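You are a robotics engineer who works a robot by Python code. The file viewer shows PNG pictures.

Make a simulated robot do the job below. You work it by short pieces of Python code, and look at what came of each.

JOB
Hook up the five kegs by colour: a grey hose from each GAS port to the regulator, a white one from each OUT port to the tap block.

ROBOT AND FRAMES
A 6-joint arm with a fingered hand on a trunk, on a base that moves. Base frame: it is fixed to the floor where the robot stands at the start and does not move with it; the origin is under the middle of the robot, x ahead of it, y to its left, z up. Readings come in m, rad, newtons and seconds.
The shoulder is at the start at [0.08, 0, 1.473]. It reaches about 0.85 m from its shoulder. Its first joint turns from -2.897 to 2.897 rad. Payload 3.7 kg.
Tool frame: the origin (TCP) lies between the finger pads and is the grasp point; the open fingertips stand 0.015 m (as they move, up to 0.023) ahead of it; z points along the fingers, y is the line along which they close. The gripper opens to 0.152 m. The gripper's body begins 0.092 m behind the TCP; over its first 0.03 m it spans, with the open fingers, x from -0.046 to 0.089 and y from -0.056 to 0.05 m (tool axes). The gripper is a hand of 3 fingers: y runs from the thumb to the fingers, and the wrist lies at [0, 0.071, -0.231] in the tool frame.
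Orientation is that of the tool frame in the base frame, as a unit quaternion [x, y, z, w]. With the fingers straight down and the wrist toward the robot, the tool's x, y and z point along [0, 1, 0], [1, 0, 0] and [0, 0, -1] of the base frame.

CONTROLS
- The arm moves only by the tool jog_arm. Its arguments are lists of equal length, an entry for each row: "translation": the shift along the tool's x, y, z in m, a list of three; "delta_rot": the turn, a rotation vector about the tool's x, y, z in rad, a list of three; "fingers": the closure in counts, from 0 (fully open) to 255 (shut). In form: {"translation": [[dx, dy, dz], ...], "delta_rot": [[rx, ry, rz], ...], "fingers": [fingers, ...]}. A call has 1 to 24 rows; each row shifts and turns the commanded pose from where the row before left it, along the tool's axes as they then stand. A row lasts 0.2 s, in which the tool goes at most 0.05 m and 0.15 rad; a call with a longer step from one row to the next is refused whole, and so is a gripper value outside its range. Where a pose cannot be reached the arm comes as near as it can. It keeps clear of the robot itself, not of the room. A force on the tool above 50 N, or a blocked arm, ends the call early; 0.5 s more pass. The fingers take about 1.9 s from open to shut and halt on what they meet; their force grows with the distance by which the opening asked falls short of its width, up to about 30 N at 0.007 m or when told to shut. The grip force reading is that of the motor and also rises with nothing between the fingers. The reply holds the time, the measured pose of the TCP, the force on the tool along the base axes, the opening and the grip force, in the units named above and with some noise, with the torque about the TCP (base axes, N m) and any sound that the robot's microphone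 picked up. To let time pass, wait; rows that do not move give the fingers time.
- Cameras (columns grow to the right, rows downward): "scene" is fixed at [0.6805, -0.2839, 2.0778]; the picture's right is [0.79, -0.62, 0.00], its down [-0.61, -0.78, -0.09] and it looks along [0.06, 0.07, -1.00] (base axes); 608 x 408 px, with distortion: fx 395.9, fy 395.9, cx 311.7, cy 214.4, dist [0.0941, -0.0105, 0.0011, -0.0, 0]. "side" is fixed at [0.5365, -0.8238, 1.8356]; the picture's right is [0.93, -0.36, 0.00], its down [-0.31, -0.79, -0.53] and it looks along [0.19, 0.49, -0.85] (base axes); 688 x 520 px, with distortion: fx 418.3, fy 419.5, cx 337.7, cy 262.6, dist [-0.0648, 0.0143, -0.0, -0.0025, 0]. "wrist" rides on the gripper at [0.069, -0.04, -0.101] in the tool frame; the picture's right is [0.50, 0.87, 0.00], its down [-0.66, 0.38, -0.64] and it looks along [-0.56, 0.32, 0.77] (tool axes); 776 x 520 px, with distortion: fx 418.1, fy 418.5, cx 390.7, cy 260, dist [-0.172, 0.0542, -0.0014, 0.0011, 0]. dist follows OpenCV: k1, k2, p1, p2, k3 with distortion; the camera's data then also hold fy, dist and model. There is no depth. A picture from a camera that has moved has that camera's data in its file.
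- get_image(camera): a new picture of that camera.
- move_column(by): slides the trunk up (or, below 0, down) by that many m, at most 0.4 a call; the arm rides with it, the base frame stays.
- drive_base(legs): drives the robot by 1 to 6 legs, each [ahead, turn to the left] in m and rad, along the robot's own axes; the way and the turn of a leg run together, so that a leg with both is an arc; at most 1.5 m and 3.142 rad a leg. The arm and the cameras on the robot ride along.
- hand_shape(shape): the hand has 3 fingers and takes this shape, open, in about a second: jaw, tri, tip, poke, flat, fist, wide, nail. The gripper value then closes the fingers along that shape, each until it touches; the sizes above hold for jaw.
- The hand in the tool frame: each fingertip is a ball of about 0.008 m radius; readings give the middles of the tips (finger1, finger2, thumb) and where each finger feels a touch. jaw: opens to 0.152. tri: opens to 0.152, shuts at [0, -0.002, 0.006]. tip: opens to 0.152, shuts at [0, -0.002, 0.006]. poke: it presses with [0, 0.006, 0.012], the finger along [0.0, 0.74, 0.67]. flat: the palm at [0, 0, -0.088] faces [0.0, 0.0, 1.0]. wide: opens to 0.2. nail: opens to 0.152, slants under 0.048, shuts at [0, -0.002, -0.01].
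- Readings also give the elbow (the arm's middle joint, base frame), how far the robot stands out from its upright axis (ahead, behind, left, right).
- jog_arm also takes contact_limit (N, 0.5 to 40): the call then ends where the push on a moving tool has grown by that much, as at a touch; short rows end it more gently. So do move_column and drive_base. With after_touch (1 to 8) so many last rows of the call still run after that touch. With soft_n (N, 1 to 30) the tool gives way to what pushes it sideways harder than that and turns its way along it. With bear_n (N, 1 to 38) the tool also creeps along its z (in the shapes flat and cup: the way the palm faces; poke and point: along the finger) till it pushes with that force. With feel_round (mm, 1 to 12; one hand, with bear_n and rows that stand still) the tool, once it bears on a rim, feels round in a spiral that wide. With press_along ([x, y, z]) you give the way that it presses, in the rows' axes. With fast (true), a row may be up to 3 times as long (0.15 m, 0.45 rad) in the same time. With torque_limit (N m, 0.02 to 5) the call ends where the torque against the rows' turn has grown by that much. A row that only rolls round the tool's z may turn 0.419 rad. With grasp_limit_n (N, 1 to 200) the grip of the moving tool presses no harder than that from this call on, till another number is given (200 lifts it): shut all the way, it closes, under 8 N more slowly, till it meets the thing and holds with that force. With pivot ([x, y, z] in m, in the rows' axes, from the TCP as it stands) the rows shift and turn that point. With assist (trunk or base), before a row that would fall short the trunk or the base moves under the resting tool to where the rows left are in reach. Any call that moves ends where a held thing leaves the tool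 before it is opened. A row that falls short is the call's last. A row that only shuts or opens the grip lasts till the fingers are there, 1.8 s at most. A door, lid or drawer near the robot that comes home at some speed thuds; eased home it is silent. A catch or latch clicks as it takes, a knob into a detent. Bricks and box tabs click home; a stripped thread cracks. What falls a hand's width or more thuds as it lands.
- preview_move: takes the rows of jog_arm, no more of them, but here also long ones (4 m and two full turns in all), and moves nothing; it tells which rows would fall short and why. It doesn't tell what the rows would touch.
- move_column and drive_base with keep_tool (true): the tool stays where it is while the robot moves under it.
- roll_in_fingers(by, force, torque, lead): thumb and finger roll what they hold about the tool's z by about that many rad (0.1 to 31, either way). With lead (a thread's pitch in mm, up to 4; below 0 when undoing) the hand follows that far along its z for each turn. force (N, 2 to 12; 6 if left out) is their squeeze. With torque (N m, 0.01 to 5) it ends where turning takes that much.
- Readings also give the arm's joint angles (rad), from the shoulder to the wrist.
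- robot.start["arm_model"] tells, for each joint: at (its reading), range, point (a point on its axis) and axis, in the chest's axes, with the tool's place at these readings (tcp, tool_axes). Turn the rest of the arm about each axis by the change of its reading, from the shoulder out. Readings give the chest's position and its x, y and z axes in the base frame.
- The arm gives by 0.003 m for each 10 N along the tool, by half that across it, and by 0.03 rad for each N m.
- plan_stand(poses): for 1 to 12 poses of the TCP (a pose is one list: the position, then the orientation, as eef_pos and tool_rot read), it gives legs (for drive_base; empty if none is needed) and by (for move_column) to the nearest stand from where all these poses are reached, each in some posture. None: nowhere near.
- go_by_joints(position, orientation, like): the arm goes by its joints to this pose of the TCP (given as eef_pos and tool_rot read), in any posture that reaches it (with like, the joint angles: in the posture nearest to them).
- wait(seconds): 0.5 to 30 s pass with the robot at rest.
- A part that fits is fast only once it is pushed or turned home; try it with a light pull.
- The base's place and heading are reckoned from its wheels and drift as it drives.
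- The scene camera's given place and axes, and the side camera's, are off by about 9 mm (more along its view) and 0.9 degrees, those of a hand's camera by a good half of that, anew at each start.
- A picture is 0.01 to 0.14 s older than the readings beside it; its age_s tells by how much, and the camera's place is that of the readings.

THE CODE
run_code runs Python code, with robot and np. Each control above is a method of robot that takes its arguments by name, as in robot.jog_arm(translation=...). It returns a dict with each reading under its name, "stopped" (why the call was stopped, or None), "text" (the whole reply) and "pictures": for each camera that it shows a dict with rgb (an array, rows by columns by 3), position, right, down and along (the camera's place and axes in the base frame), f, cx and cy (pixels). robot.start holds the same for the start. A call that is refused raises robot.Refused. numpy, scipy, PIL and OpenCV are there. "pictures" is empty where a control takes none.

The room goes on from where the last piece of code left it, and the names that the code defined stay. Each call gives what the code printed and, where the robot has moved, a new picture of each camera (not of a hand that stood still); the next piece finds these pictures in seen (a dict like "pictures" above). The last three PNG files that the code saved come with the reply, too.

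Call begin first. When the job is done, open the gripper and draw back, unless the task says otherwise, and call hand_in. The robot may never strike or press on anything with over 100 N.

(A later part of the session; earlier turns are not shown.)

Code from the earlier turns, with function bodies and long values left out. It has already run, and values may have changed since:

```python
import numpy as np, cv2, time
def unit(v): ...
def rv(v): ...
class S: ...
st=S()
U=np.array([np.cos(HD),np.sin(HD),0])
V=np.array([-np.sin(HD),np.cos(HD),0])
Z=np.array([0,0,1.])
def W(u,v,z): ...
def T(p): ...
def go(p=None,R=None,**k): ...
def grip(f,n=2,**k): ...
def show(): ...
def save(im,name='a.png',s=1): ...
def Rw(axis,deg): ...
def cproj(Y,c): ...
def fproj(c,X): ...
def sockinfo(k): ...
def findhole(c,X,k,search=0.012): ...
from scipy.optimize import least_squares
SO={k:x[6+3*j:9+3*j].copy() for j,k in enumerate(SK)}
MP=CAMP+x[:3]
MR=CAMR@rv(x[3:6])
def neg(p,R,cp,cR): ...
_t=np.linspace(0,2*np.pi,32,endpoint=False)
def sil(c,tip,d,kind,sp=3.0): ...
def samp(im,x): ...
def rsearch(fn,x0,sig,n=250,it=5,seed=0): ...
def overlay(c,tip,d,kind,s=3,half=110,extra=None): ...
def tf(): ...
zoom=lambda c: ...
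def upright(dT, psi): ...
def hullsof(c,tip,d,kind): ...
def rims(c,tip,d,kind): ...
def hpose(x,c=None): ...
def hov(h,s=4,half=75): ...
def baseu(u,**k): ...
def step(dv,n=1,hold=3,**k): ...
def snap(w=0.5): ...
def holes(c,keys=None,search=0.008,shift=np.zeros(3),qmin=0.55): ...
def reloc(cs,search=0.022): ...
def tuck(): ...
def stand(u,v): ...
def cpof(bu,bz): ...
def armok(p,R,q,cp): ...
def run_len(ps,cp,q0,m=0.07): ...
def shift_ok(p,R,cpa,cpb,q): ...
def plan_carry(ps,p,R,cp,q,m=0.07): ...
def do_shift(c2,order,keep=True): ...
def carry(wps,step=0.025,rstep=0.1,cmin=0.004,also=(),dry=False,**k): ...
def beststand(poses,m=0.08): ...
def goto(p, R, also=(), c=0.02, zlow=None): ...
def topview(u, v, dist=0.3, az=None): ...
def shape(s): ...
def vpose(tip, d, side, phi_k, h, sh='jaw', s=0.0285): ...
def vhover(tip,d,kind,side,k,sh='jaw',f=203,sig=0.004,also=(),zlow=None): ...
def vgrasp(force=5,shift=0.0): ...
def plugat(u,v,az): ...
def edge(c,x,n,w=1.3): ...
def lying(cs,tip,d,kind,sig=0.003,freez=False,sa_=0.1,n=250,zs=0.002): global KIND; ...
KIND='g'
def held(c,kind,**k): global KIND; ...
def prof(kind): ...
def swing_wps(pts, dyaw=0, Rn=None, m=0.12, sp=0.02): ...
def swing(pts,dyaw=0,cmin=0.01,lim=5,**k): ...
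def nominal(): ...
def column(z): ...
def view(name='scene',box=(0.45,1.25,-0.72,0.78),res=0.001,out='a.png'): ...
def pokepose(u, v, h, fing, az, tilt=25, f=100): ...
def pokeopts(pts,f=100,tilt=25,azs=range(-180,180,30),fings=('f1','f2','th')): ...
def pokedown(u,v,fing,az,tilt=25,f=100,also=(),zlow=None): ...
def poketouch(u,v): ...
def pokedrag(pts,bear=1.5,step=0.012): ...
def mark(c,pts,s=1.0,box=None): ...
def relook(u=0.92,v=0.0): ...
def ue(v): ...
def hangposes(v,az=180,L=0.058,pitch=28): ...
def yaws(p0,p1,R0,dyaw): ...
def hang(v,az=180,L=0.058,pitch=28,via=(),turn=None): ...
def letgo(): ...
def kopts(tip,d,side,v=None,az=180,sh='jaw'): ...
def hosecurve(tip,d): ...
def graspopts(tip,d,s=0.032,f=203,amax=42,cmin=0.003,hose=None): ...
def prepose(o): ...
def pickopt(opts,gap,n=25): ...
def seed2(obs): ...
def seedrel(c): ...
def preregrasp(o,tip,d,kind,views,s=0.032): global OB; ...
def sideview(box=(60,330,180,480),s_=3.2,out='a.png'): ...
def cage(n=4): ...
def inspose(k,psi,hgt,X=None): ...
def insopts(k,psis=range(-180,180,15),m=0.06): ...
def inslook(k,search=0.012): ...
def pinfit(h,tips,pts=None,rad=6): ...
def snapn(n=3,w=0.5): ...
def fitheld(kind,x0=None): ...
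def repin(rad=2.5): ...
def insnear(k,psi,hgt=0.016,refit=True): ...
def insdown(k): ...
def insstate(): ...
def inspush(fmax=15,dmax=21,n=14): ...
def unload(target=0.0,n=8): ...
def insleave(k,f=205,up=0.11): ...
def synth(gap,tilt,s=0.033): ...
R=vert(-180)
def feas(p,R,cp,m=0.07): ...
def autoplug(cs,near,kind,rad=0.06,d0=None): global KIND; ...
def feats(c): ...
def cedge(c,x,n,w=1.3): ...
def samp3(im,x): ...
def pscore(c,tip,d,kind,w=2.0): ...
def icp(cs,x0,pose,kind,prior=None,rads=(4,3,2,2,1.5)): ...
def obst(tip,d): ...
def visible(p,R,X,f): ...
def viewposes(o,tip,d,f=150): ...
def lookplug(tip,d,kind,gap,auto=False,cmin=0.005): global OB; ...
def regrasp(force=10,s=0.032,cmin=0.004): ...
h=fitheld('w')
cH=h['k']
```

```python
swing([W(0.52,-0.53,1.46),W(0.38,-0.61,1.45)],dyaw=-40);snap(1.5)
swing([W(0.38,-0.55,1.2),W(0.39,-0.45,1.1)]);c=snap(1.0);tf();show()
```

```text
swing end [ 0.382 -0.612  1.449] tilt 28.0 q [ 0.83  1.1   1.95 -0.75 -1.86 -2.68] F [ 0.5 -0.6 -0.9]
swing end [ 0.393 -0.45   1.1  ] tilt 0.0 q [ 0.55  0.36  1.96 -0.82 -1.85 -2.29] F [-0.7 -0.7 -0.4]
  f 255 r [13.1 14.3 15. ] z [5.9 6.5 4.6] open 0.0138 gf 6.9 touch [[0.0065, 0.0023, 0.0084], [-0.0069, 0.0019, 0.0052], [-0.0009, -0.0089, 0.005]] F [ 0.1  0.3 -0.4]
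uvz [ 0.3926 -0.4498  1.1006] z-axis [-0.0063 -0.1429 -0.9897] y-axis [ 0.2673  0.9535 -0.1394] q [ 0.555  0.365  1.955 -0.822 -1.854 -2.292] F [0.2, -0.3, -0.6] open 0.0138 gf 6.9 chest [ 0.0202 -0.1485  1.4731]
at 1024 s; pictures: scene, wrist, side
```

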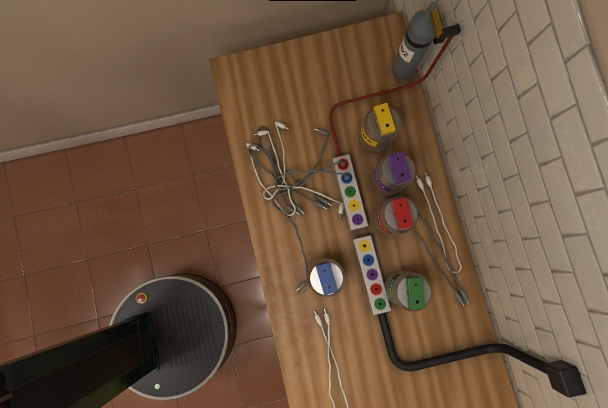

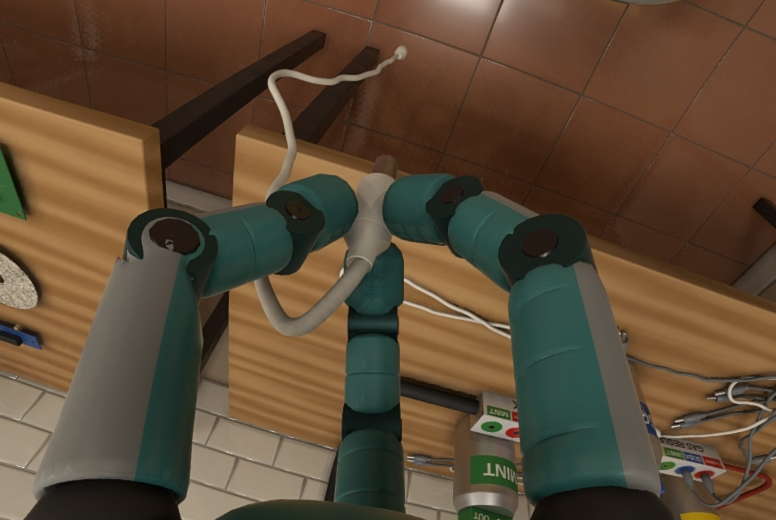

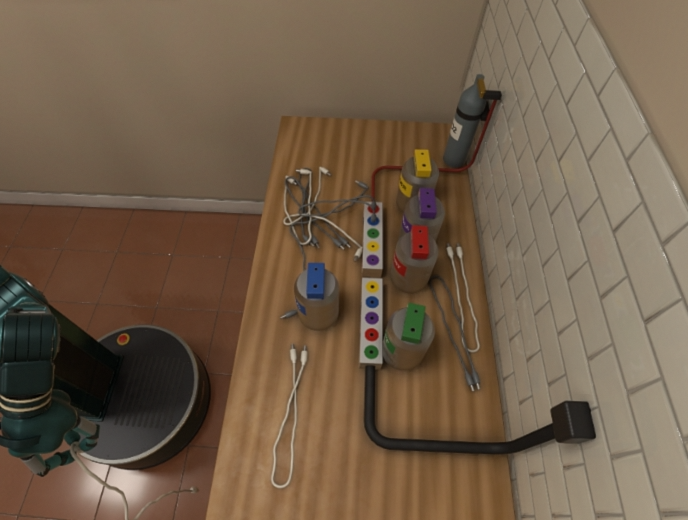

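```python
src='''
def held(c,kind,x0=None,sig=None,quiet=False,k=None):
    global KIND;KIND=kind
    if k is None: k=dict(c);k['position']=MP;k['right'],k['down'],k['along']=MR.T;k.pop('pn',None)
    feats(k);k['Rc']=MR;tips=c['tips'];pn=k['pn']
    im=cv2.GaussianBlur(k['rgb'].astype(np.float32),(0,0),0.7);s_=im.sum(2)+12
    fa=np.zeros(pn.shape,np.uint8);fm=fa.copy()
    for i,t in enumerate(tips):
        e=unit([t[0],t[1],0]);pts=[]
        for X,r in ((t+0.0015*e,0.0110),(t+0.013*e-[0,0,0.018],0.014),(t+0.036*e-[0,0,0.046],0.015)):
            m=fproj(k,X);rr=r*418/np.linalg.norm(X-MP);pts.append(m+rr*np.c_[np.cos(_t),np.sin(_t)])
        hh=cv2.convexHull(np.round(np.vstack(pts)).astype(np.int32));cv2.fillConvexPoly(fa,hh,1)
        if i!=1: cv2.fillConvexPoly(fm,hh,1)
    teal=k['teal']=(k['teal']*fa).astype(np.float32);front=(fm*teal).astype(np.float32);k['front']=front
    x0r,y0r=290,140;sub=lambda a:a[y0r:y0r+200,x0r:x0r+180]
    val=sub(np.where(front>0.3,0,2*pn-1.0)).astype(np.float32)
    def cons(x):
        tip,d=hpose(x);r=np.linalg.norm(np.cross(tips-tip,d),axis=1);return (r-r.mean())
    def score(x):
        tip,d=hpose(x);m=np.zeros(val.shape,np.uint8)
        for h in hullsof(k,tip,d,kind)[1:]: cv2.fillConvexPoly(m,np.round((h-[x0r,y0r])*8).astype(np.int32),1,8,3)
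        R_=rims(k,tip,d,kind)[0];e=np.abs(samp(k['li'],R_[:,:2]+1.2*R_[:,2:4])-samp(k['li'],R_[:,:2]-1.2*R_[:,2:4]))
        S=sil(k,tip,d,kind,2.0);pin=S[:,7]==0;ce=cedge(k,S[:,:2],S[:,2:4],1.8)*(samp(front,S[:,:2])<0.3)
        return val[m>0].sum()+400*np.minimum(e,0.3).mean()-15*np.sum((cons(x)/0.0007)**2)+12*np.minimum(ce[pin],0.5).sum()+5*ce[~pin].sum()
    if x0 is None:
        A=2*(tips[1:,:2]-tips[0,:2]);b=(tips[1:,:2]**2).sum(1)-(tips[0,:2]**2).sum();m=np.linalg.solve(A,b);d=st.dT
        x0=np.array([m[0],m[1],0.8*np.arctan2(d[0],d[2]),0.8*np.arctan2(d[1],d[2]),0.033]);sig=sig or [0.0006,0.0006,0.14,0.14,0.0025]
    x,v=rsearch(score,np.array(x0),sig or [0.0004,0.0004,0.05,0.05,0.001],n=500,it=6)
    for rad in (3,2,2,1.5,1.5):
        tip,d=hpose(x);S=sil(k,tip,d,kind,1.5);o=np.arange(-rad,rad+.01,0.25);D=[];pin=S[:,7]==0
        xx,n=S[:,:2],S[:,2:4];X=xx[:,None]+o[None,:,None]*n[:,None];N=np.broadcast_to(n[:,None],X.shape);e=edge(k,X,N)
        if pin.any(): e[pin]=cedge(k,X[pin],N[pin])*1.3
        e=cv2.GaussianBlur(e.astype(np.float32),(7,1),1.5)
        j=(e*(1-0.3*(o/rad)**2)).argmax(1);vv=e[np.arange(len(xx)),j];y=xx+o[j][:,None]*n
        ok=(vv>0.2)&(samp(front,y+2*n)<0.2)&(samp(teal,y-2*n)<0.4)&(j>0)&(j<len(o)-1);D.append(np.c_[y,n,S[:,4:7]-tip,np.sqrt(vv)*np.where(pin,1.4,1)][ok]);npin=(ok&pin).sum()
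        R_=rims(k,tip,d,kind)[0];xx,n=R_[:,:2],R_[:,2:4];X=xx[:,None]+o[None,:,None]*n[:,None]
        e=np.abs(samp(k['li'],X+n[:,None])-samp(k['li'],X-n[:,None]));j=(e*(1-0.3*(o/rad)**2)).argmax(1);vv=e[np.arange(len(xx)),j]
        ok=(vv>0.05)&(j>0)&(j<len(o)-1);D.append(np.c_[xx+o[j][:,None]*n,n,R_[:,4:7]-tip,np.full(len(xx),0.5)][ok])
        D=np.vstack(D);d0=d
        def res(x):
            tip,d=hpose(x);return np.r_[D[:,7]*((cproj((tip+D[:,4:7]@rv(np.cross(d0,d)).T-MP)@MR,k)-D[:,:2])*D[:,2:4]).sum(1),cons(x)/0.0003]
        s=least_squares(res,x,loss='soft_l1',f_scale=0.8,x_scale='jac',max_nfev=15);x=s.x
    tip,d=hpose(x)
    if not quiet: print('held: score %.0f rms %.2f n %d pin %d centre %.1f %.1f tilt %.1f %.1f s %.1f'%(v,np.sqrt(np.mean(s.fun**2)),len(D),npin,x[0]*1e3,x[1]*1e3,np.degrees(x[2]),np.degrees(x[3]),x[4]*1e3),'tip',(tip*1000).round(1))
    return dict(x=x,tip=tip,d=d,k=k,kind=kind,v=v,D=D)
def fitheld(kind,x0=None,sig=None):
    c=snapn();h=held(c,kind,x0=x0,sig=sig);st.h=h;st.dT=h['d'];st.tT=h['tip'];return h
'''
exec(src);open('/workdir/runs/start0/lib9.py','a').write(src)
st.dT=st.re['o']['R'].T@st.re['d'];print(st.dT)
h=held(cH,'w');st.h=h;st.dT=h['d'];st.tT=h['tip'];save(hov(h),'a.png')
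insopts('Tpurple',range(45,181,10))
```

```text
[0.2186 0.1695 0.961 ]
held: score 2906 rms 0.31 n 121 pin 36 centre -0.6 -1.8 tilt 13.0 5.9 s 36.5 tip [ 7.5  1.9 40.4]
psi 95 clr 11.7 headB [ 0.36 -0.15  1.47] score 0.20 q [-0.42  0.49  0.76 -0.84 -1.41 -0.97]
psi 105 clr 12.8 kegB [ 0.36 -0.15  1.47] score 0.20 q [-0.41  0.41  0.91 -0.86 -1.32 -1.14]
psi 115 clr 11.8 kegG [ 0.32 -0.15  1.47] score 0.21 q [-0.35  0.5   0.74 -0.89 -1.1  -1.23]
psi 125 clr 5.1 kegG [ 0.32 -0.15  1.47] score 0.21 q [-0.32  0.43  0.86 -0.85 -0.99 -1.43]
at 1024 s; pictures: a.png
```

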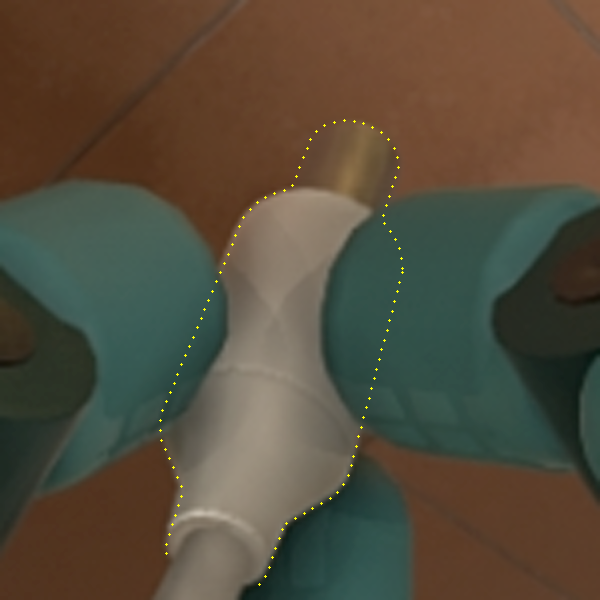

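```python
swing([W(0.42,-0.3,1.06),W(0.44,-0.07,1.05)]);snap(1.0)
R=upright(st.dT,80)
carry([(W(0.55,-0.07,1.05),R),(W(0.72,-0.08,1.05),R)],step=0.02);c=snap(1.0);tf()
```

```text
Traceback (most recent call last):
  File "code130", line 1, in <module>
    swing([W(0.42,-0.3,1.06),W(0.44,-0.07,1.05)]);snap(1.0)
    ~~~~~^^^^^^^^^^^^^^^^^^^^^^^^^^^^^^^^^^^^^^^^
Exception: swing out of reach at [ 0.4299 -0.186   1.055 ]
at 1024 s; pictures: none, as the robot has not moved
```

```python
R=upright(st.dT,85)
print(carry([(W(0.43,-0.35,1.0),R),(W(0.46,-0.07,0.98),R),(W(0.58,-0.07,1.03),R),(W(0.72,-0.08,1.05),R)],step=0.02));c=snap(1.0);tf()
```

```text
Traceback (most recent call last):
  File "code131", line 2, in <module>
    print(carry([(W(0.43,-0.35,1.0),R),(W(0.46,-0.07,0.98),R),(W(0.58,-0.07,1.03),R),(W(0.72,-0.08,1.05),R)],step=0.02));c=snap(1.0);tf()
          ~~~~~^^^^^^^^^^^^^^^^^^^^^^^^^^^^^^^^^^^^^^^^^^^^^^^^^^^^^^^^^^^^^^^^^^^^^^^^^^^^^^^^^^^^^^^^^^^^^^^^^^^^^^^^
Exception: carry out of reach at 19 of 38: [ 0.454 -0.126  0.984] [-0.3864  0.1219  1.8178 -0.8962 -1.9775 -1.3987]
at 1024 s; pictures: none, as the robot has not moved
```

```python
for psi in (85,105):
  for z in (0.9,0.95,1.0,1.05):
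    for tl in (0,15,30):
        R=Rw(-V,tl)@upright(st.dT,psi);p=W(0.45,-0.13,z);q=neg(p,R,st.cp,st.cR);print(psi,z,tl,q.round(2),armok(p,R,q,st.cp))
```

```text
85 0.9 0 [-0.38  0.09  1.54 -0.82 -1.77 -1.16] True
85 0.9 15 [-0.45 -0.06  1.64 -0.89 -1.63 -0.89] True
85 0.9 30 [-0.54 -0.16  1.62 -1.01 -1.49 -0.55] False
85 0.95 0 [-0.38  0.09  1.73 -0.86 -1.89 -1.3 ] True
85 0.95 15 [-0.45 -0.06  1.83 -0.91 -1.75 -1.04] True
85 0.95 30 [-0.54 -0.19  1.83 -1.01 -1.6  -0.71] False
85 1.0 0 [-0.38  0.12  1.88 -0.92 -2.01 -1.46] True
85 1.0 15 [-0.45 -0.04  2.   -0.95 -1.86 -1.2 ] True
85 1.0 30 [-0.54 -0.18  2.01 -1.02 -1.7  -0.87] False
85 1.05 0 [-0.38  0.18  2.01 -1.   -2.12 -1.63] True
85 1.05 15 [-0.45  0.01  2.14 -1.01 -1.97 -1.37] True
85 1.05 30 [-0.54 -0.15  2.18 -1.05 -1.8  -1.04] True
105 0.9 0 [-0.35 -0.02  1.67 -0.81 -1.5  -1.43] True
105 0.9 15 [-0.42 -0.16  1.71 -0.96 -1.34 -1.12] False
105 0.9 30 [-0.51 -0.24  1.63 -1.18 -1.23 -0.7 ] False
105 0.95 0 [-0.35 -0.01  1.85 -0.81 -1.63 -1.57] True
105 0.95 15 [-0.42 -0.17  1.9  -0.93 -1.45 -1.27] False
105 0.95 30 [-0.51 -0.28  1.85 -1.13 -1.31 -0.88] False
105 1.0 0 [-0.35  0.02  2.01 -0.83 -1.76 -1.71] True
105 1.0 15 [-0.42 -0.15  2.08 -0.92 -1.57 -1.43] True
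105 1.0 30 [-0.51 -0.28  2.04 -1.09 -1.39 -1.05] False
105 1.05 0 [-0.35  0.08  2.14 -0.87 -1.89 -1.86] True
105 1.05 15 [-0.42 -0.1   2.23 -0.93 -1.69 -1.59] True
105 1.05 30 [-0.51 -0.26  2.22 -1.07 -1.49 -1.23] False
at 1024 s; pictures: none, as the robot has not moved
```

```python
R=upright(st.dT,102);R2=upright(st.dT,88)
print(carry([(W(0.43,-0.35,0.99),R),(W(0.46,-0.07,0.97),R),(W(0.60,-0.07,1.02),R2),(W(0.72,-0.08,1.05),R2)],step=0.02));c=snap(1.0);tf()
```

```text
stand -> [ 0.04  -0.149  1.472]
  stand -> [ 0.078 -0.148  1.474]
True
  f 255 r [12.5 12.5 15.1] z [6.3 6.3 5.9] open 0.0118 gf 10.0 touch [[0.0076, 0.002, 0.0073], [-0.0064, 0.0016, 0.0052], [-0.0001, -0.0085, 0.0047]] F [-0.2  0.  -0.5]
at 1040 s; pictures: scene, wrist, side
```

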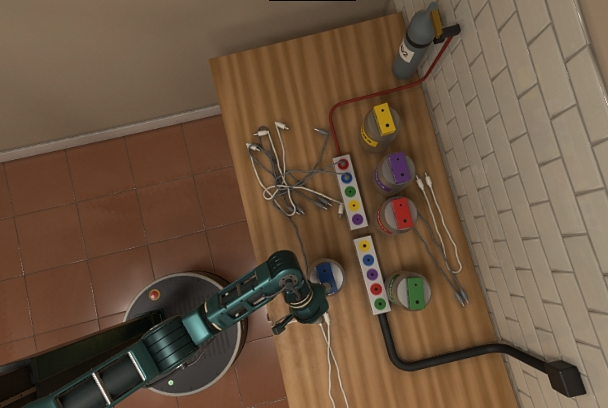

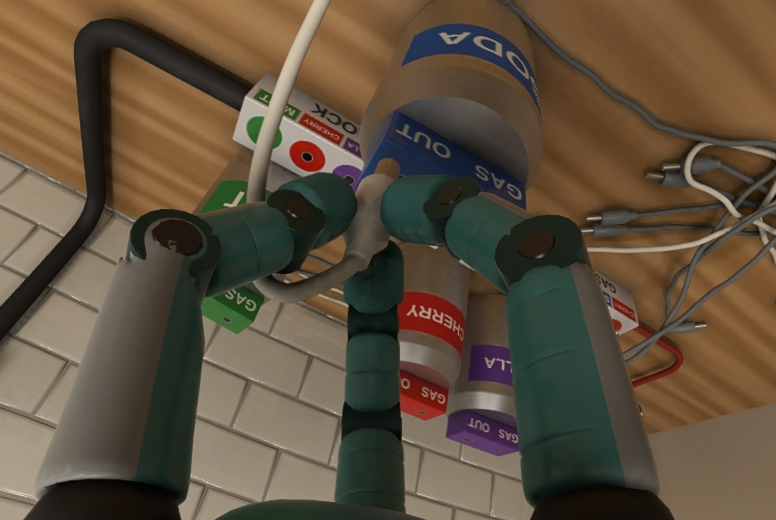

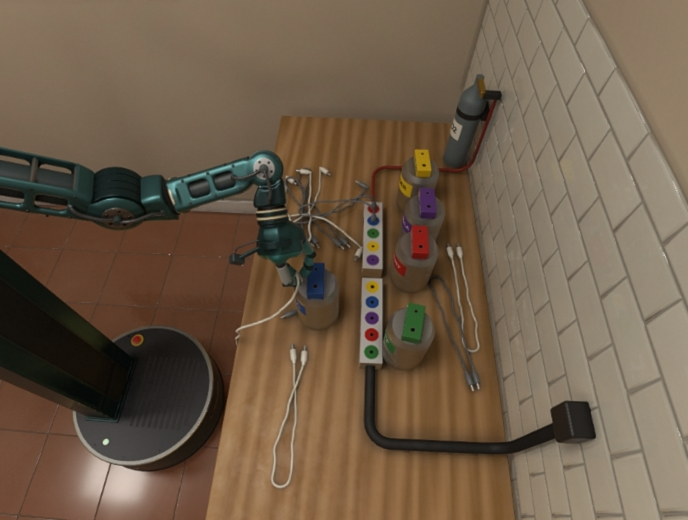

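```python
k='Tpurple';psi=103
p,R=inspose(k,psi,0.13);p1,_=inspose(k,psi,0.024);p2,_=inspose(k,psi,-0.02)
print(carry([(W(0.85,-0.085,1.04),R),(p,R),(p1,R)],also=[(p2,R)],step=0.02))
grip(255,3,grasp_limit_n=14);h=fitheld('w',st.h['x'])
save(inslook(k),'a.png');show();tf()
```

```text
stand -> [ 0.162 -0.151  1.472]
  stand -> [ 0.275 -0.153  1.422]
True
held: score 2429 rms 0.46 n 105 pin 29 centre -0.3 -2.5 tilt 12.6 5.4 s 37.5 tip [ 7.9  0.9 41.4]
hole q 0.57 off nominal [-2.7 -0.9  0. ] tip-hole [ 5.  -0.6 22.3]
uvz [ 0.8964 -0.0748  0.8959] z-axis [ 0.2383 -0.0454 -0.9701] y-axis [-0.2262  0.9688 -0.101 ] q [-0.34   0.67   0.792 -0.833 -1.396 -1.278] F [0.4, 0.7, -0.6] open 0.0115 gf 14.3 chest [ 0.275  -0.1534  1.4221]
  f 255 r [11.9 11.6 15.1] z [4.5 5.2 5.9] open 0.0115 gf 14.3 touch [[0.0056, 0.002, 0.0057], [-0.0069, 0.0016, 0.0049], [-0.0001, -0.0102, 0.0064]] F [ 0.  -0.2 -0.1]
at 1057 s; pictures: scene, wrist, side, a.png
```

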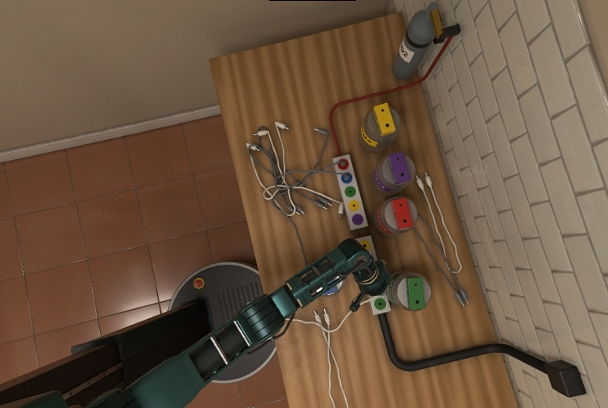

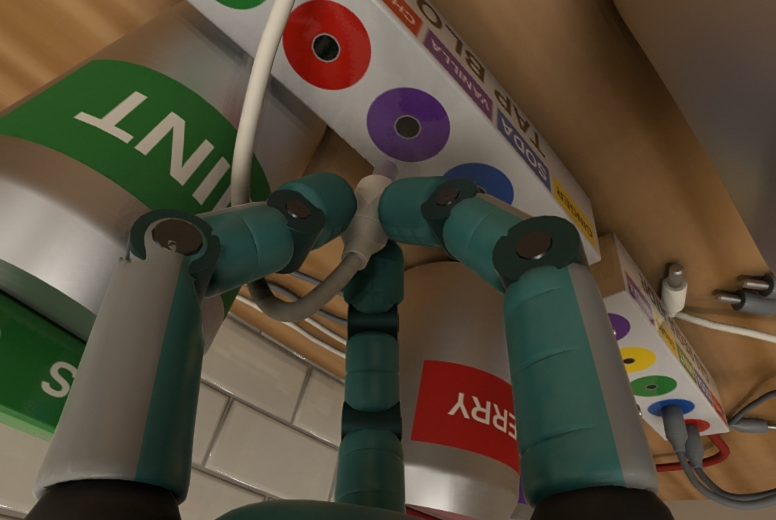

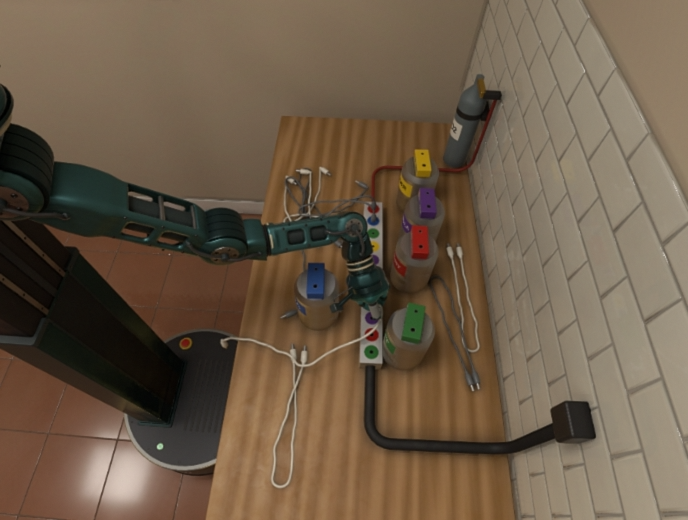

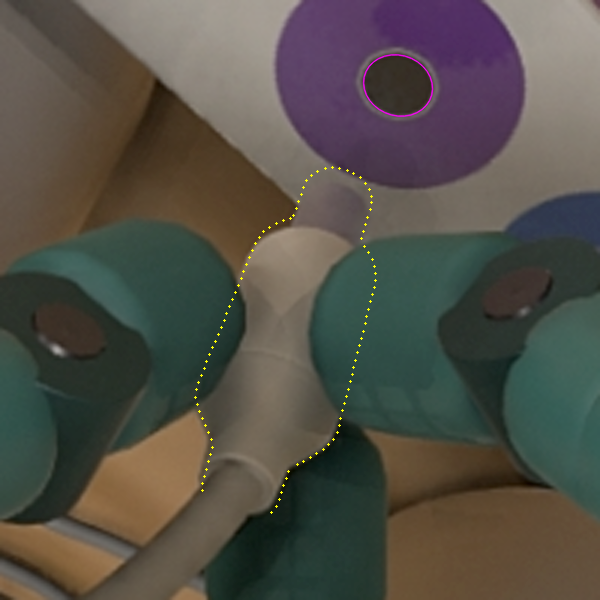

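```python
src='''
def insnear(k,psi,hgt=0.015,refit=True):
    p,R=inspose(k,psi,hgt,st.Y);go(p,R,step=0.01,contact_limit=3)
    if refit: fitheld(st.h['kind'],st.h['x'],[0.0003,0.0003,0.025,0.025,0.0007])
    return inslook(k,0.004)
'''
exec(src);open('/workdir/runs/start0/lib9.py','a').write(src)
save(insnear(k,psi),'a.png')
```

```text
held: score 2549 rms 0.47 n 94 pin 29 centre -0.2 -2.5 tilt 17.6 4.3 s 37.6 tip [11.2  0.2 40.7]
hole q 0.40 off nominal [-3.  -0.8  0. ] tip-hole [-3.1 -1.5 15.6]
at 1060 s; pictures: scene, wrist, side, a.png
```

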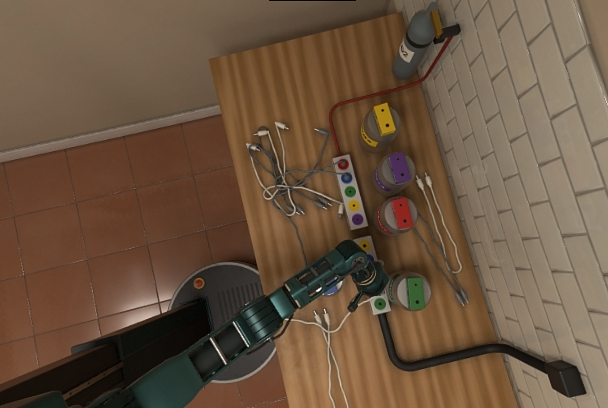

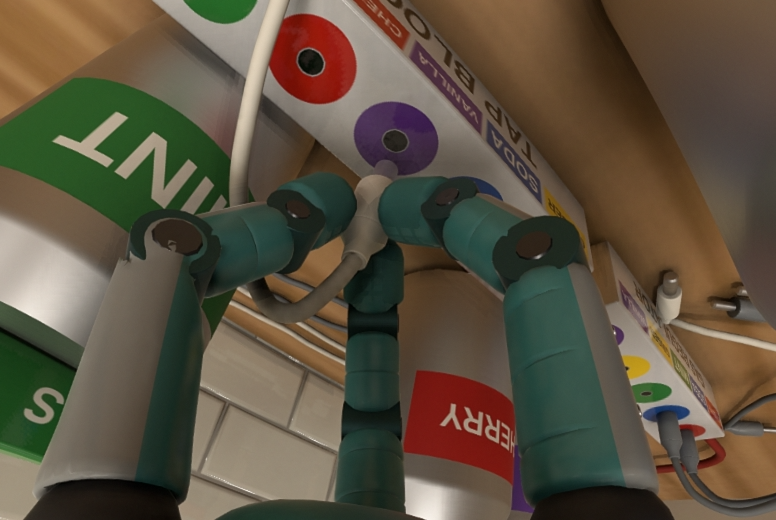

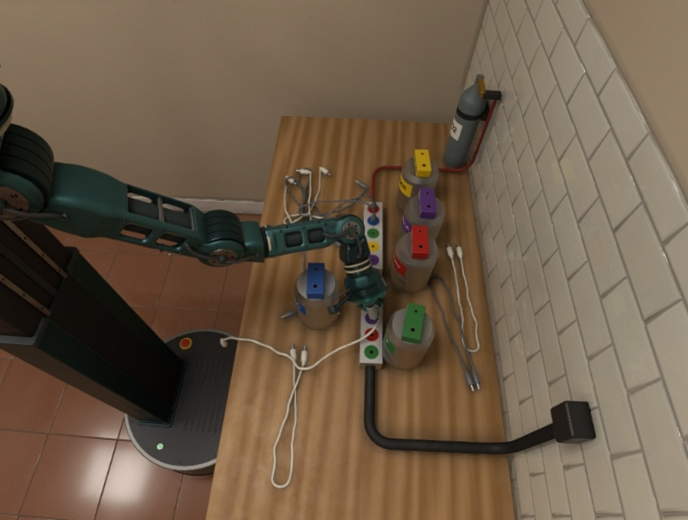

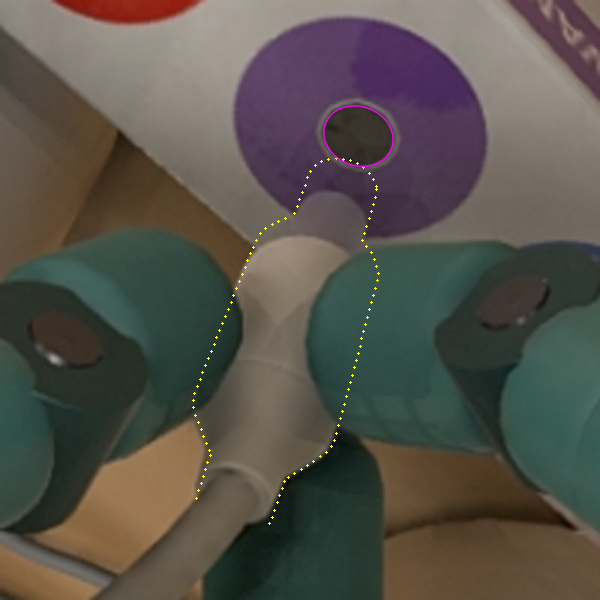

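```python
src='''
def tcam(c):
    k=dict(c);k['position']=MP;k['right'],k['down'],k['along']=MR.T;k.pop('pn',None);feats(k);k['Rc']=MR
    fa=np.zeros(k['pn'].shape,np.uint8);fm=fa.copy()
    for i,t in enumerate(c['tips']):
        e=unit([t[0],t[1],0]);pts=[]
        for X,r in ((t+0.0015*e,0.0110),(t+0.013*e-[0,0,0.018],0.014),(t+0.036*e-[0,0,0.046],0.015)):
            m=fproj(k,X);rr=r*418/np.linalg.norm(X-MP);pts.append(m+rr*np.c_[np.cos(_t),np.sin(_t)])
        hh=cv2.convexHull(np.round(np.vstack(pts)).astype(np.int32));cv2.fillConvexPoly(fa,hh,1)
        if i!=1: cv2.fillConvexPoly(fm,hh,1)
    k['tealall']=(k['teal']*fa).astype(np.float32);k['front']=k['teal']=cv2.dilate((k['teal']*fm).astype(np.float32),np.ones((2,2)));return k
def reheld(cs,h0,sig=(0.0003,0.0003,0.035,0.035,0.0008)):
    kind=h0['kind'];ks=[tcam(c) for c in cs];k=ks[-1];tips=np.mean([c['tips'] for c in cs],0);x0=h0['x'].copy();sig=np.array(sig)
    def cons(x):
        tip,d=hpose(x);r=np.linalg.norm(np.cross(tips-tip,d),axis=1);return (r-r.mean())
    def pts(x,sp):
        tip,d=hpose(x);S=sil(k,tip,d,kind,sp);R_=rims(k,tip,d,kind)[0];return np.vstack([S,np.c_[R_,np.full(len(R_),3)]]),tip,d
    def ev(X,N,w): return np.mean([np.minimum(cedge(q,X,N,w),0.45) for q in ks],0)
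    def score(x):
        S,tip,d=pts(x,1.5);e=(ev(S[:,:2],S[:,2:4],1.0)+ev(S[:,:2],S[:,2:4],2.0))/2;vis=1-samp(k['front'],S[:,:2])
        return ((e-0.1*vis)*np.where(S[:,7]==0,1.5,1)).sum()-0.5*np.sum((cons(x)/0.0007)**2)-0.25*np.sum(((x-x0)/(2*sig))**2)
    x,v=rsearch(score,x0,sig,n=300,it=5)
    for rad in (2,1.5,1.5):
        S,tip,d=pts(x,1.5);o=np.arange(-rad,rad+.01,0.25);xx,n=S[:,:2],S[:,2:4];X=xx[:,None]+o[None,:,None]*n[:,None];N=np.broadcast_to(n[:,None],X.shape)
        e=np.mean([np.linalg.norm(samp3(q['L3'],X-N)-samp3(q['L3'],X+N),axis=-1) for q in ks],0);j=e.argmax(1);vv=e[np.arange(len(xx)),j];y=xx+o[j][:,None]*n
        ok=(vv>0.05)&(samp(k['front'],y+2*n)<0.2)&(samp(k['front'],y-2*n)<0.2)&(j>0)&(j<len(o)-1)
        D=np.c_[y,n,S[:,4:7]-tip,np.sqrt(np.minimum(vv*3,1))*np.where(S[:,7]==3,0.6,1)][ok];d0=d;npin=(ok&(S[:,7]==0)).sum()
        def res(x):
            tip,d=hpose(x);return np.r_[D[:,7]*((cproj((tip+D[:,4:7]@rv(np.cross(d0,d)).T-MP)@MR,k)-D[:,:2])*D[:,2:4]).sum(1),cons(x)/0.0003]
        s=least_squares(res,x,loss='soft_l1',f_scale=0.7,x_scale='jac',max_nfev=15);x=s.x
    tip,d=hpose(x);print('reheld: score %.1f rms %.2f n %d pin %d centre %.1f %.1f tilt %.1f %.1f s %.1f'%(v,np.sqrt(np.mean(s.fun**2)),len(D),npin,x[0]*1e3,x[1]*1e3,np.degrees(x[2]),np.degrees(x[3]),x[4]*1e3),'tip',(tip*1000).round(1),'moved',((tip-h0['tip'])*1000).round(1))
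    h=dict(x=x,tip=tip,d=d,k=k,kind=kind,v=v,D=D);st.h=h;st.dT=d;st.tT=tip;return h
def insnear(k,psi,hgt=0.017,refit=True):
    c0=st.c;p,R=inspose(k,psi,hgt,st.Y);go(p,R,step=0.01,contact_limit=3)
    if refit: reheld([c0,snapn()],st.h)
    return inslook(k,0.004)
def inslook(k,search=0.012):
    c=snapn(2);Y,q,uv=findhole(c,st.Y if getattr(st,'Yk',None)==k else SO[k],k,search);tip=c['p']+c['R']@st.tT
    print('hole q %.2f'%q,'off nominal',(T(Y-SO[k])*1000).round(1),'tip-hole',(T(tip-Y)*1000).round(1))
    if q>0.33: st.Y=Y;st.Yk=k
    t=_t[:,None];ring=Y+sockinfo(k)[1]*(np.cos(t)*U+np.sin(t)*V)
    feats(c);return overlay(c,tip,c['R']@st.dT,st.h['kind'],s=3,half=100,extra=[ring])
'''
exec(src);open('/workdir/runs/start0/lib9.py','a').write(src)
st.dT=st.re['o']['R'].T@st.re['d'];hF=held(cH,'w');reheld([cH],hF)
reheld([snapn()],hF);save(inslook(k,0.004),'a.png',1.3)
```

```text
held: score 2906 rms 0.31 n 121 pin 36 centre -0.6 -1.8 tilt 13.0 5.9 s 36.5 tip [ 7.5  1.9 40.4]
reheld: score 45.7 rms 0.48 n 109 pin 33 centre -0.5 -1.9 tilt 13.0 5.9 s 36.2 tip [ 7.6  1.7 40.1] moved [ 0.1 -0.2 -0.3]
reheld: score 43.0 rms 0.55 n 93 pin 31 centre -0.2 -2.7 tilt 9.8 6.9 s 37.0 tip [ 6.   1.6 41.2] moved [-1.5 -0.3  0.8]
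hole q 0.39 off nominal [-3.  -0.7  0. ] tip-hole [ 1.5  1.1 16.1]
at 1061 s; pictures: scene, wrist, side, a.png
```

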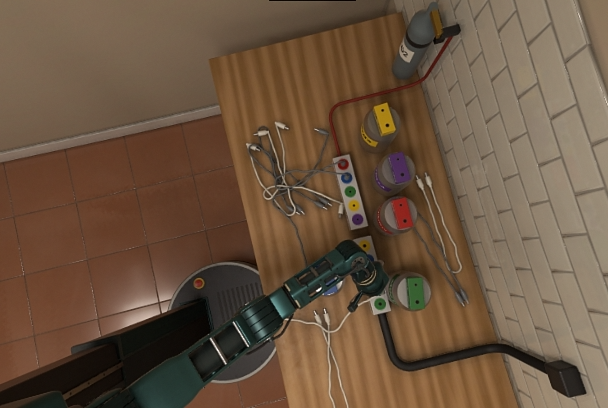

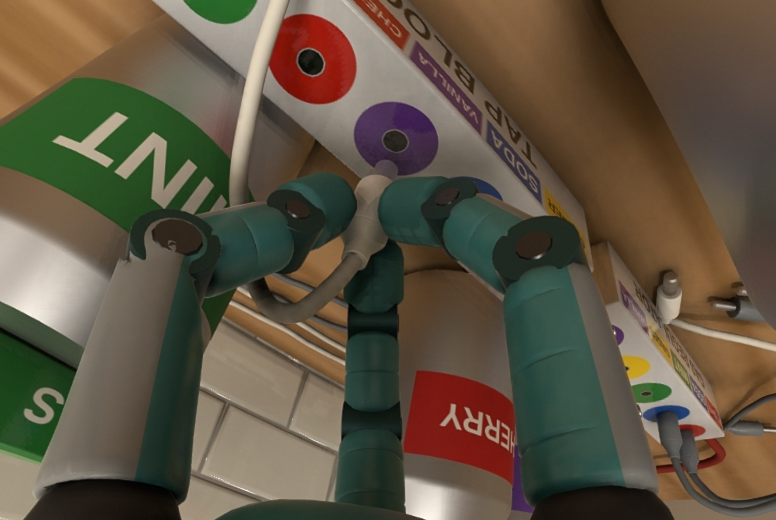

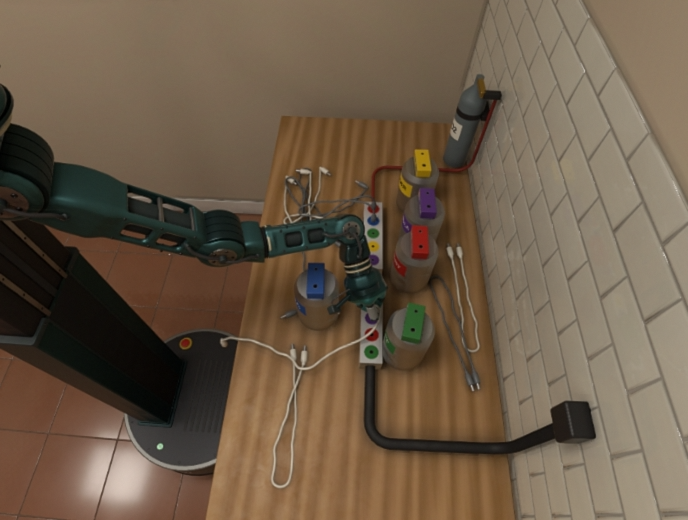

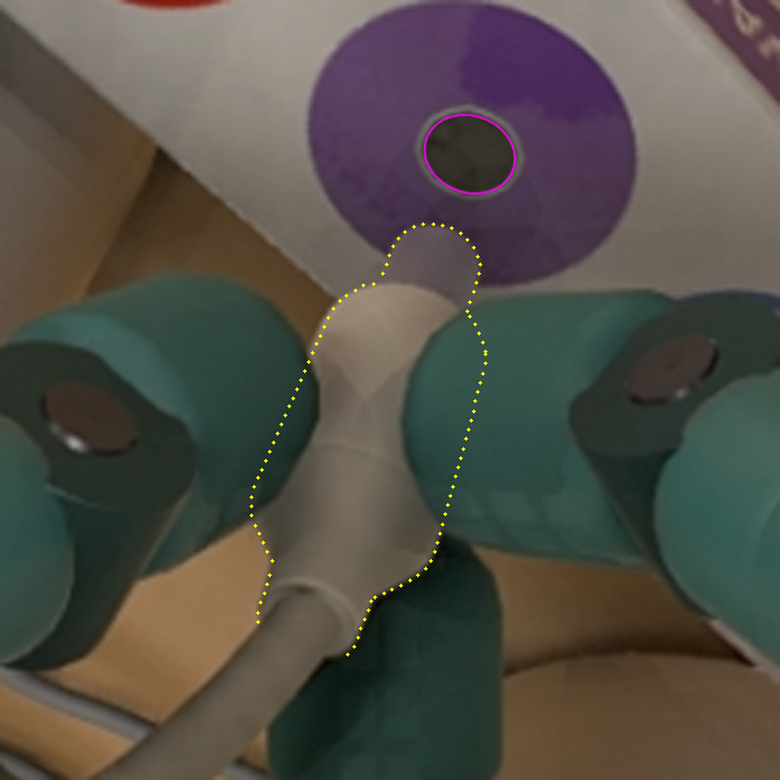

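```python
insnear(k,psi,0.017,False)
dep=insdown(k)
if dep>4.5:
    grip(255,3,grasp_limit_n=20);print(inspush(21,24))
c=snap();insstate();save(zoom(c),'a.png')
```

```text
hole q 0.42 off nominal [-2.8 -0.4  0. ] tip-hole [-0.6 -0.  17. ]
left [0.5 0.8 0.3]
STOPPED: stopped in row 9: the force on the tool changed by as much as was asked; th
tip-hole [ 0.5 -0.2 -5.7] F [-0.5  0.2  0.2] touch [[5.9, 2.1, 6.0], [-7.5, 1.9, 4.0], [0.5, -9.7, 6.4]]
  depth 5.8 F [0.5 1.  1.6] open 0.0114
  depth 7.1 F [0.5 0.1 4.6] open 0.0114
  depth 7.1 F [0.3 0.2 4. ] open 0.0114
  depth 7.5 F [0.4 0.1 4.9] open 0.0114
  depth 10.7 F [1.  0.4 3.7] open 0.0113
  depth 10.7 F [1.  0.9 3.2] open 0.0114
  depth 11.0 F [1.9 0.4 3.7] open 0.0114
  depth 11.2 F [2.9 0.6 4.1] open 0.0116
  depth 11.3 F [3.3 0.4 3.9] open 0.0117
  depth 11.4 F [3.1 0.4 5.3] open 0.0116
  depth 11.7 F [ 3.3 -0.6  8.7] open 0.0117
  depth 11.7 F [ 3.4 -1.2  9.5] open 0.0117
  depth 11.7 F [ 3.2 -0.7  8.7] open 0.0117
  depth 12.1 F [ 4.3 -1.2 10.2] open 0.0117
False
tip-hole [ -2.1  -0.1 -11.6] F [ 3.9 -1.1 10.5] touch [[4.7, 2.1, 6.1], [-5.9, 1.9, 5.0], [0.4, -10.2, 5.8]]
at 1085 s; pictures: scene, wrist, side, a.png
```

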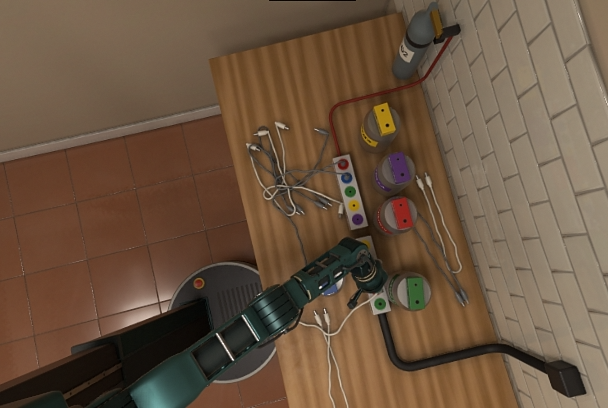

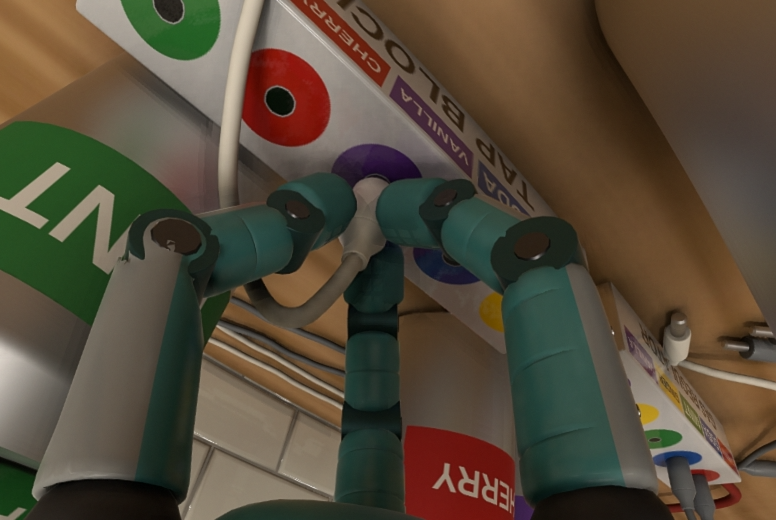

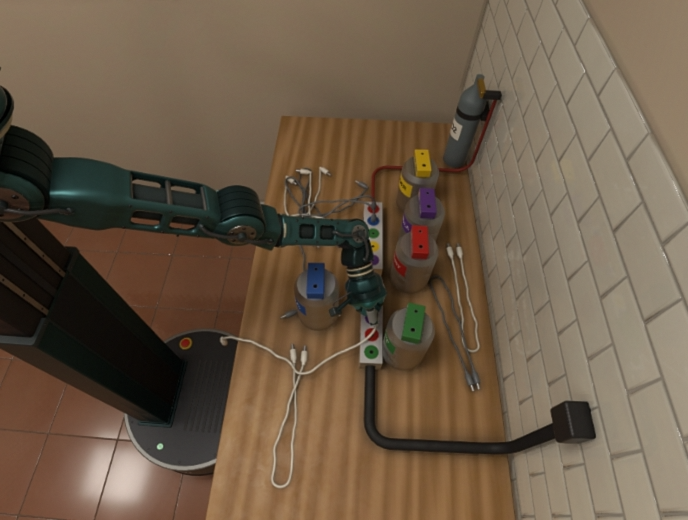

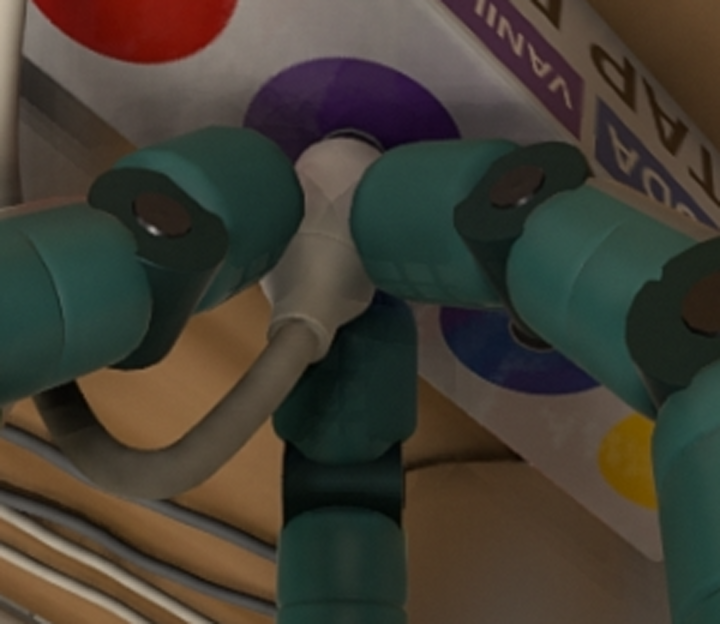

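```python
show();print(st.r['text']);print(neg(st.p,st.R,st.cp,st.cR), neg(st.p-0.01*Z,st.R,st.cp,st.cR))
d=(st.R.T@(-0.01*Z)).tolist();print(robot.preview_move(translation=[d],delta_rot=[[0,0,0]],fingers=[255])['text'])
```

```text
uvz [ 0.8896 -0.074   0.8615] z-axis [ 0.1947 -0.0678 -0.9785] y-axis [-0.2177  0.9698 -0.1105] q [-0.349  0.855  0.274 -0.892 -1.229 -1.04 ] F [2.6, -2.6, 10.2] open 0.0118 gf 19.8 chest [ 0.2753 -0.1538  1.4194]
time: 1085.4
eef_pos: [0.7819, -0.4365, 0.8611]
tool_rot: [0.104, 0.989, -0.064, 0.082]
wrist_force: [2.6, -2.6, 10.2]
mean force: [3.07, -2.64, 9.84]
wrist_torque: [-0.08, -0.05, 0.02]
opening: 0.0118
grip_force: 19.8
shape: jaw
fingertips: [[0.0098, 0.0048, 0.0054], [-0.0097, 0.0058, 0.0049], [0.0001, -0.0151, 0.0059]]
touch: [[0.0047, 0.0021, 0.0061], [-0.0059, 0.0019, 0.005], [0.0004, -0.0102, 0.0058]]
joint angles: [-0.349, 0.855, 0.0, 0.274, -0.892, -1.229, -1.04]
elbow: [0.5428, -0.313, 1.2221]
trunk travel left (down, up): [-0.78, 0.06]
robot x, y, heading: [0.1887, -0.2473, -0.458]
stands out: [0.654, 0.268, 0.304, 0.304]
chest position: [0.192, -0.2474, 1.4194]
chest axes: [[0.8984, -0.4392, 0.0006], [0.4392, 0.8984, 0.0003], [-0.0007, 0.0, 1.0]]
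[-0.3494  0.8277  0.3382 -0.8816 -1.2519 -1.0696] None
would fall short: row 1 (row 1: the arm is stretched; short by 0.011 m and 0.0 rad; the last pose is in reach with the trunk moved by -0.1 m; with assist the robot looks for a place from which the rows are in reach)
fingertips at the last pose, as now bent (base frame): [[0.772, -0.43, 0.838], [0.791, -0.432, 0.841], [0.777, -0.451, 0.841]]
at 1085 s; pictures: scene, wrist, side
```

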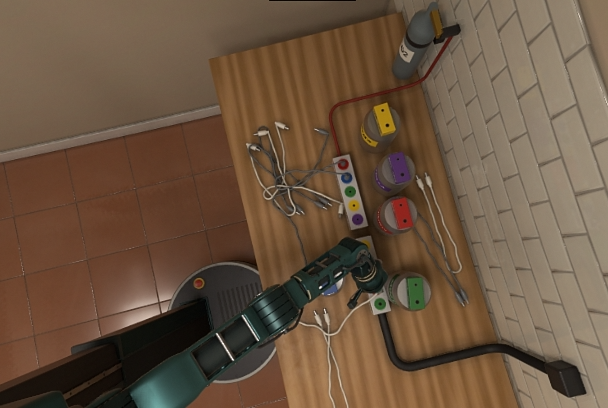

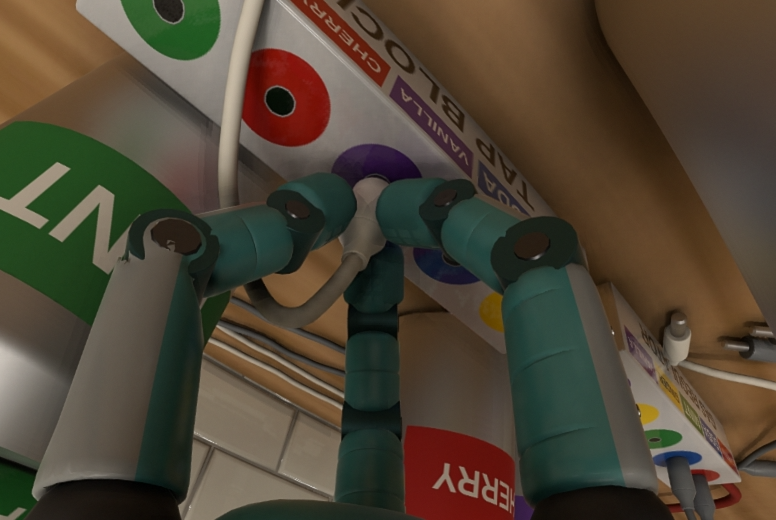

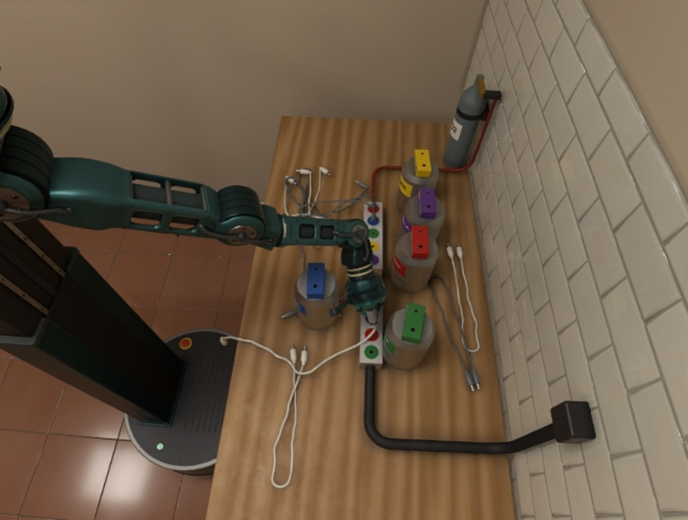

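```python
step(0.003*Z+0.001*U);unload(0);step(0.026*Z,8);grip(255,2,grasp_limit_n=14)
column(1.35);snap();reheld([snapn()],st.h);inslook(k,0.006);im=insnear(k,psi)
save(im,'b.png');show()
dep=insdown(k)
if dep>4.5:
    grip(255,3,grasp_limit_n=20);print(inspush(21,24))
c=snap();insstate();save(zoom(c),'a.png')
```

```text
unload depth 10.6 F [1.1 0.2 0.4]
reheld: score 44.5 rms 0.51 n 87 pin 31 centre -0.2 -2.9 tilt 8.4 6.1 s 37.0 tip [ 5.1  1.  41.4] moved [-0.9 -0.6  0.2]
hole q 0.38 off nominal [-2.3 -0.9  0. ] tip-hole [-0.7  0.4 14.9]
reheld: score 44.2 rms 0.50 n 88 pin 34 centre -0.3 -2.9 tilt 8.3 6.1 s 37.1 tip [ 5.1  1.  41.5] moved [-0.1  0.   0.1]
hole q 0.45 off nominal [-1.8 -0.9  0. ] tip-hole [-0.5  0.1 17.6]
uvz [ 0.8922 -0.0739  0.8908] z-axis [ 0.1666 -0.069  -0.9836] y-axis [-0.2294  0.9675 -0.1068] q [-0.344  0.693  1.004 -0.815 -1.616 -1.501] F [-0.1, 0.2, -0.1] open 0.0121 gf 14.5 chest [ 0.2752 -0.1527  1.3516]
left [-0.  -0.7  0.6]
STOPPED: stopped in row 8: the force on the tool changed by as much as was asked; th
tip-hole [-0.6  0.6 -6.1] F [-0.6  0.2  0.6] touch [[6.6, 3.0, 6.5], [-5.8, 2.0, 4.8], [-0.3, -10.0, 6.1]]
  depth 6.7 F [-0.5  0.2  2.6] open 0.0124
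  depth 7.0 F [-0.5  0.4  4.3] open 0.0126
  depth 10.0 F [-0.6  0.2  3.8] open 0.0126
  depth 11.0 F [-0.5  0.1  3.7] open 0.0126
  depth 11.4 F [-1.3 -0.1  5.6] open 0.0126
  depth 11.7 F [-0.9 -0.1  6.5] open 0.0125
  depth 13.3 F [-1.   0.   8.1] open 0.0125
  depth 13.8 F [-1.1 -0.4  9.7] open 0.0126
  depth 14.7 F [-1.4 -0.1 10.9] open 0.0127
  depth 14.4 F [-1.4 -0.6 12.5] open 0.0127
  depth 14.8 F [-0.7 -1.2 14.2] open 0.0127
  >> heard: snap
  depth 18.1 F [-1.5 -0.8 10.3] open 0.013
  depth 18.3 F [-0.4  0.3 12.8] open 0.0129
  depth 18.5 F [-0.7 -1.1 14.5] open 0.0131
True
tip-hole [ -0.3   0.9 -18.3] F [-1.3 -1.3 14.2] touch [[5.2, 1.5, 5.4], [-5.7, 2.0, 4.9], [-0.1, -9.9, 4.9]]
at 1129 s; pictures: scene, wrist, side, b.png, a.png
```

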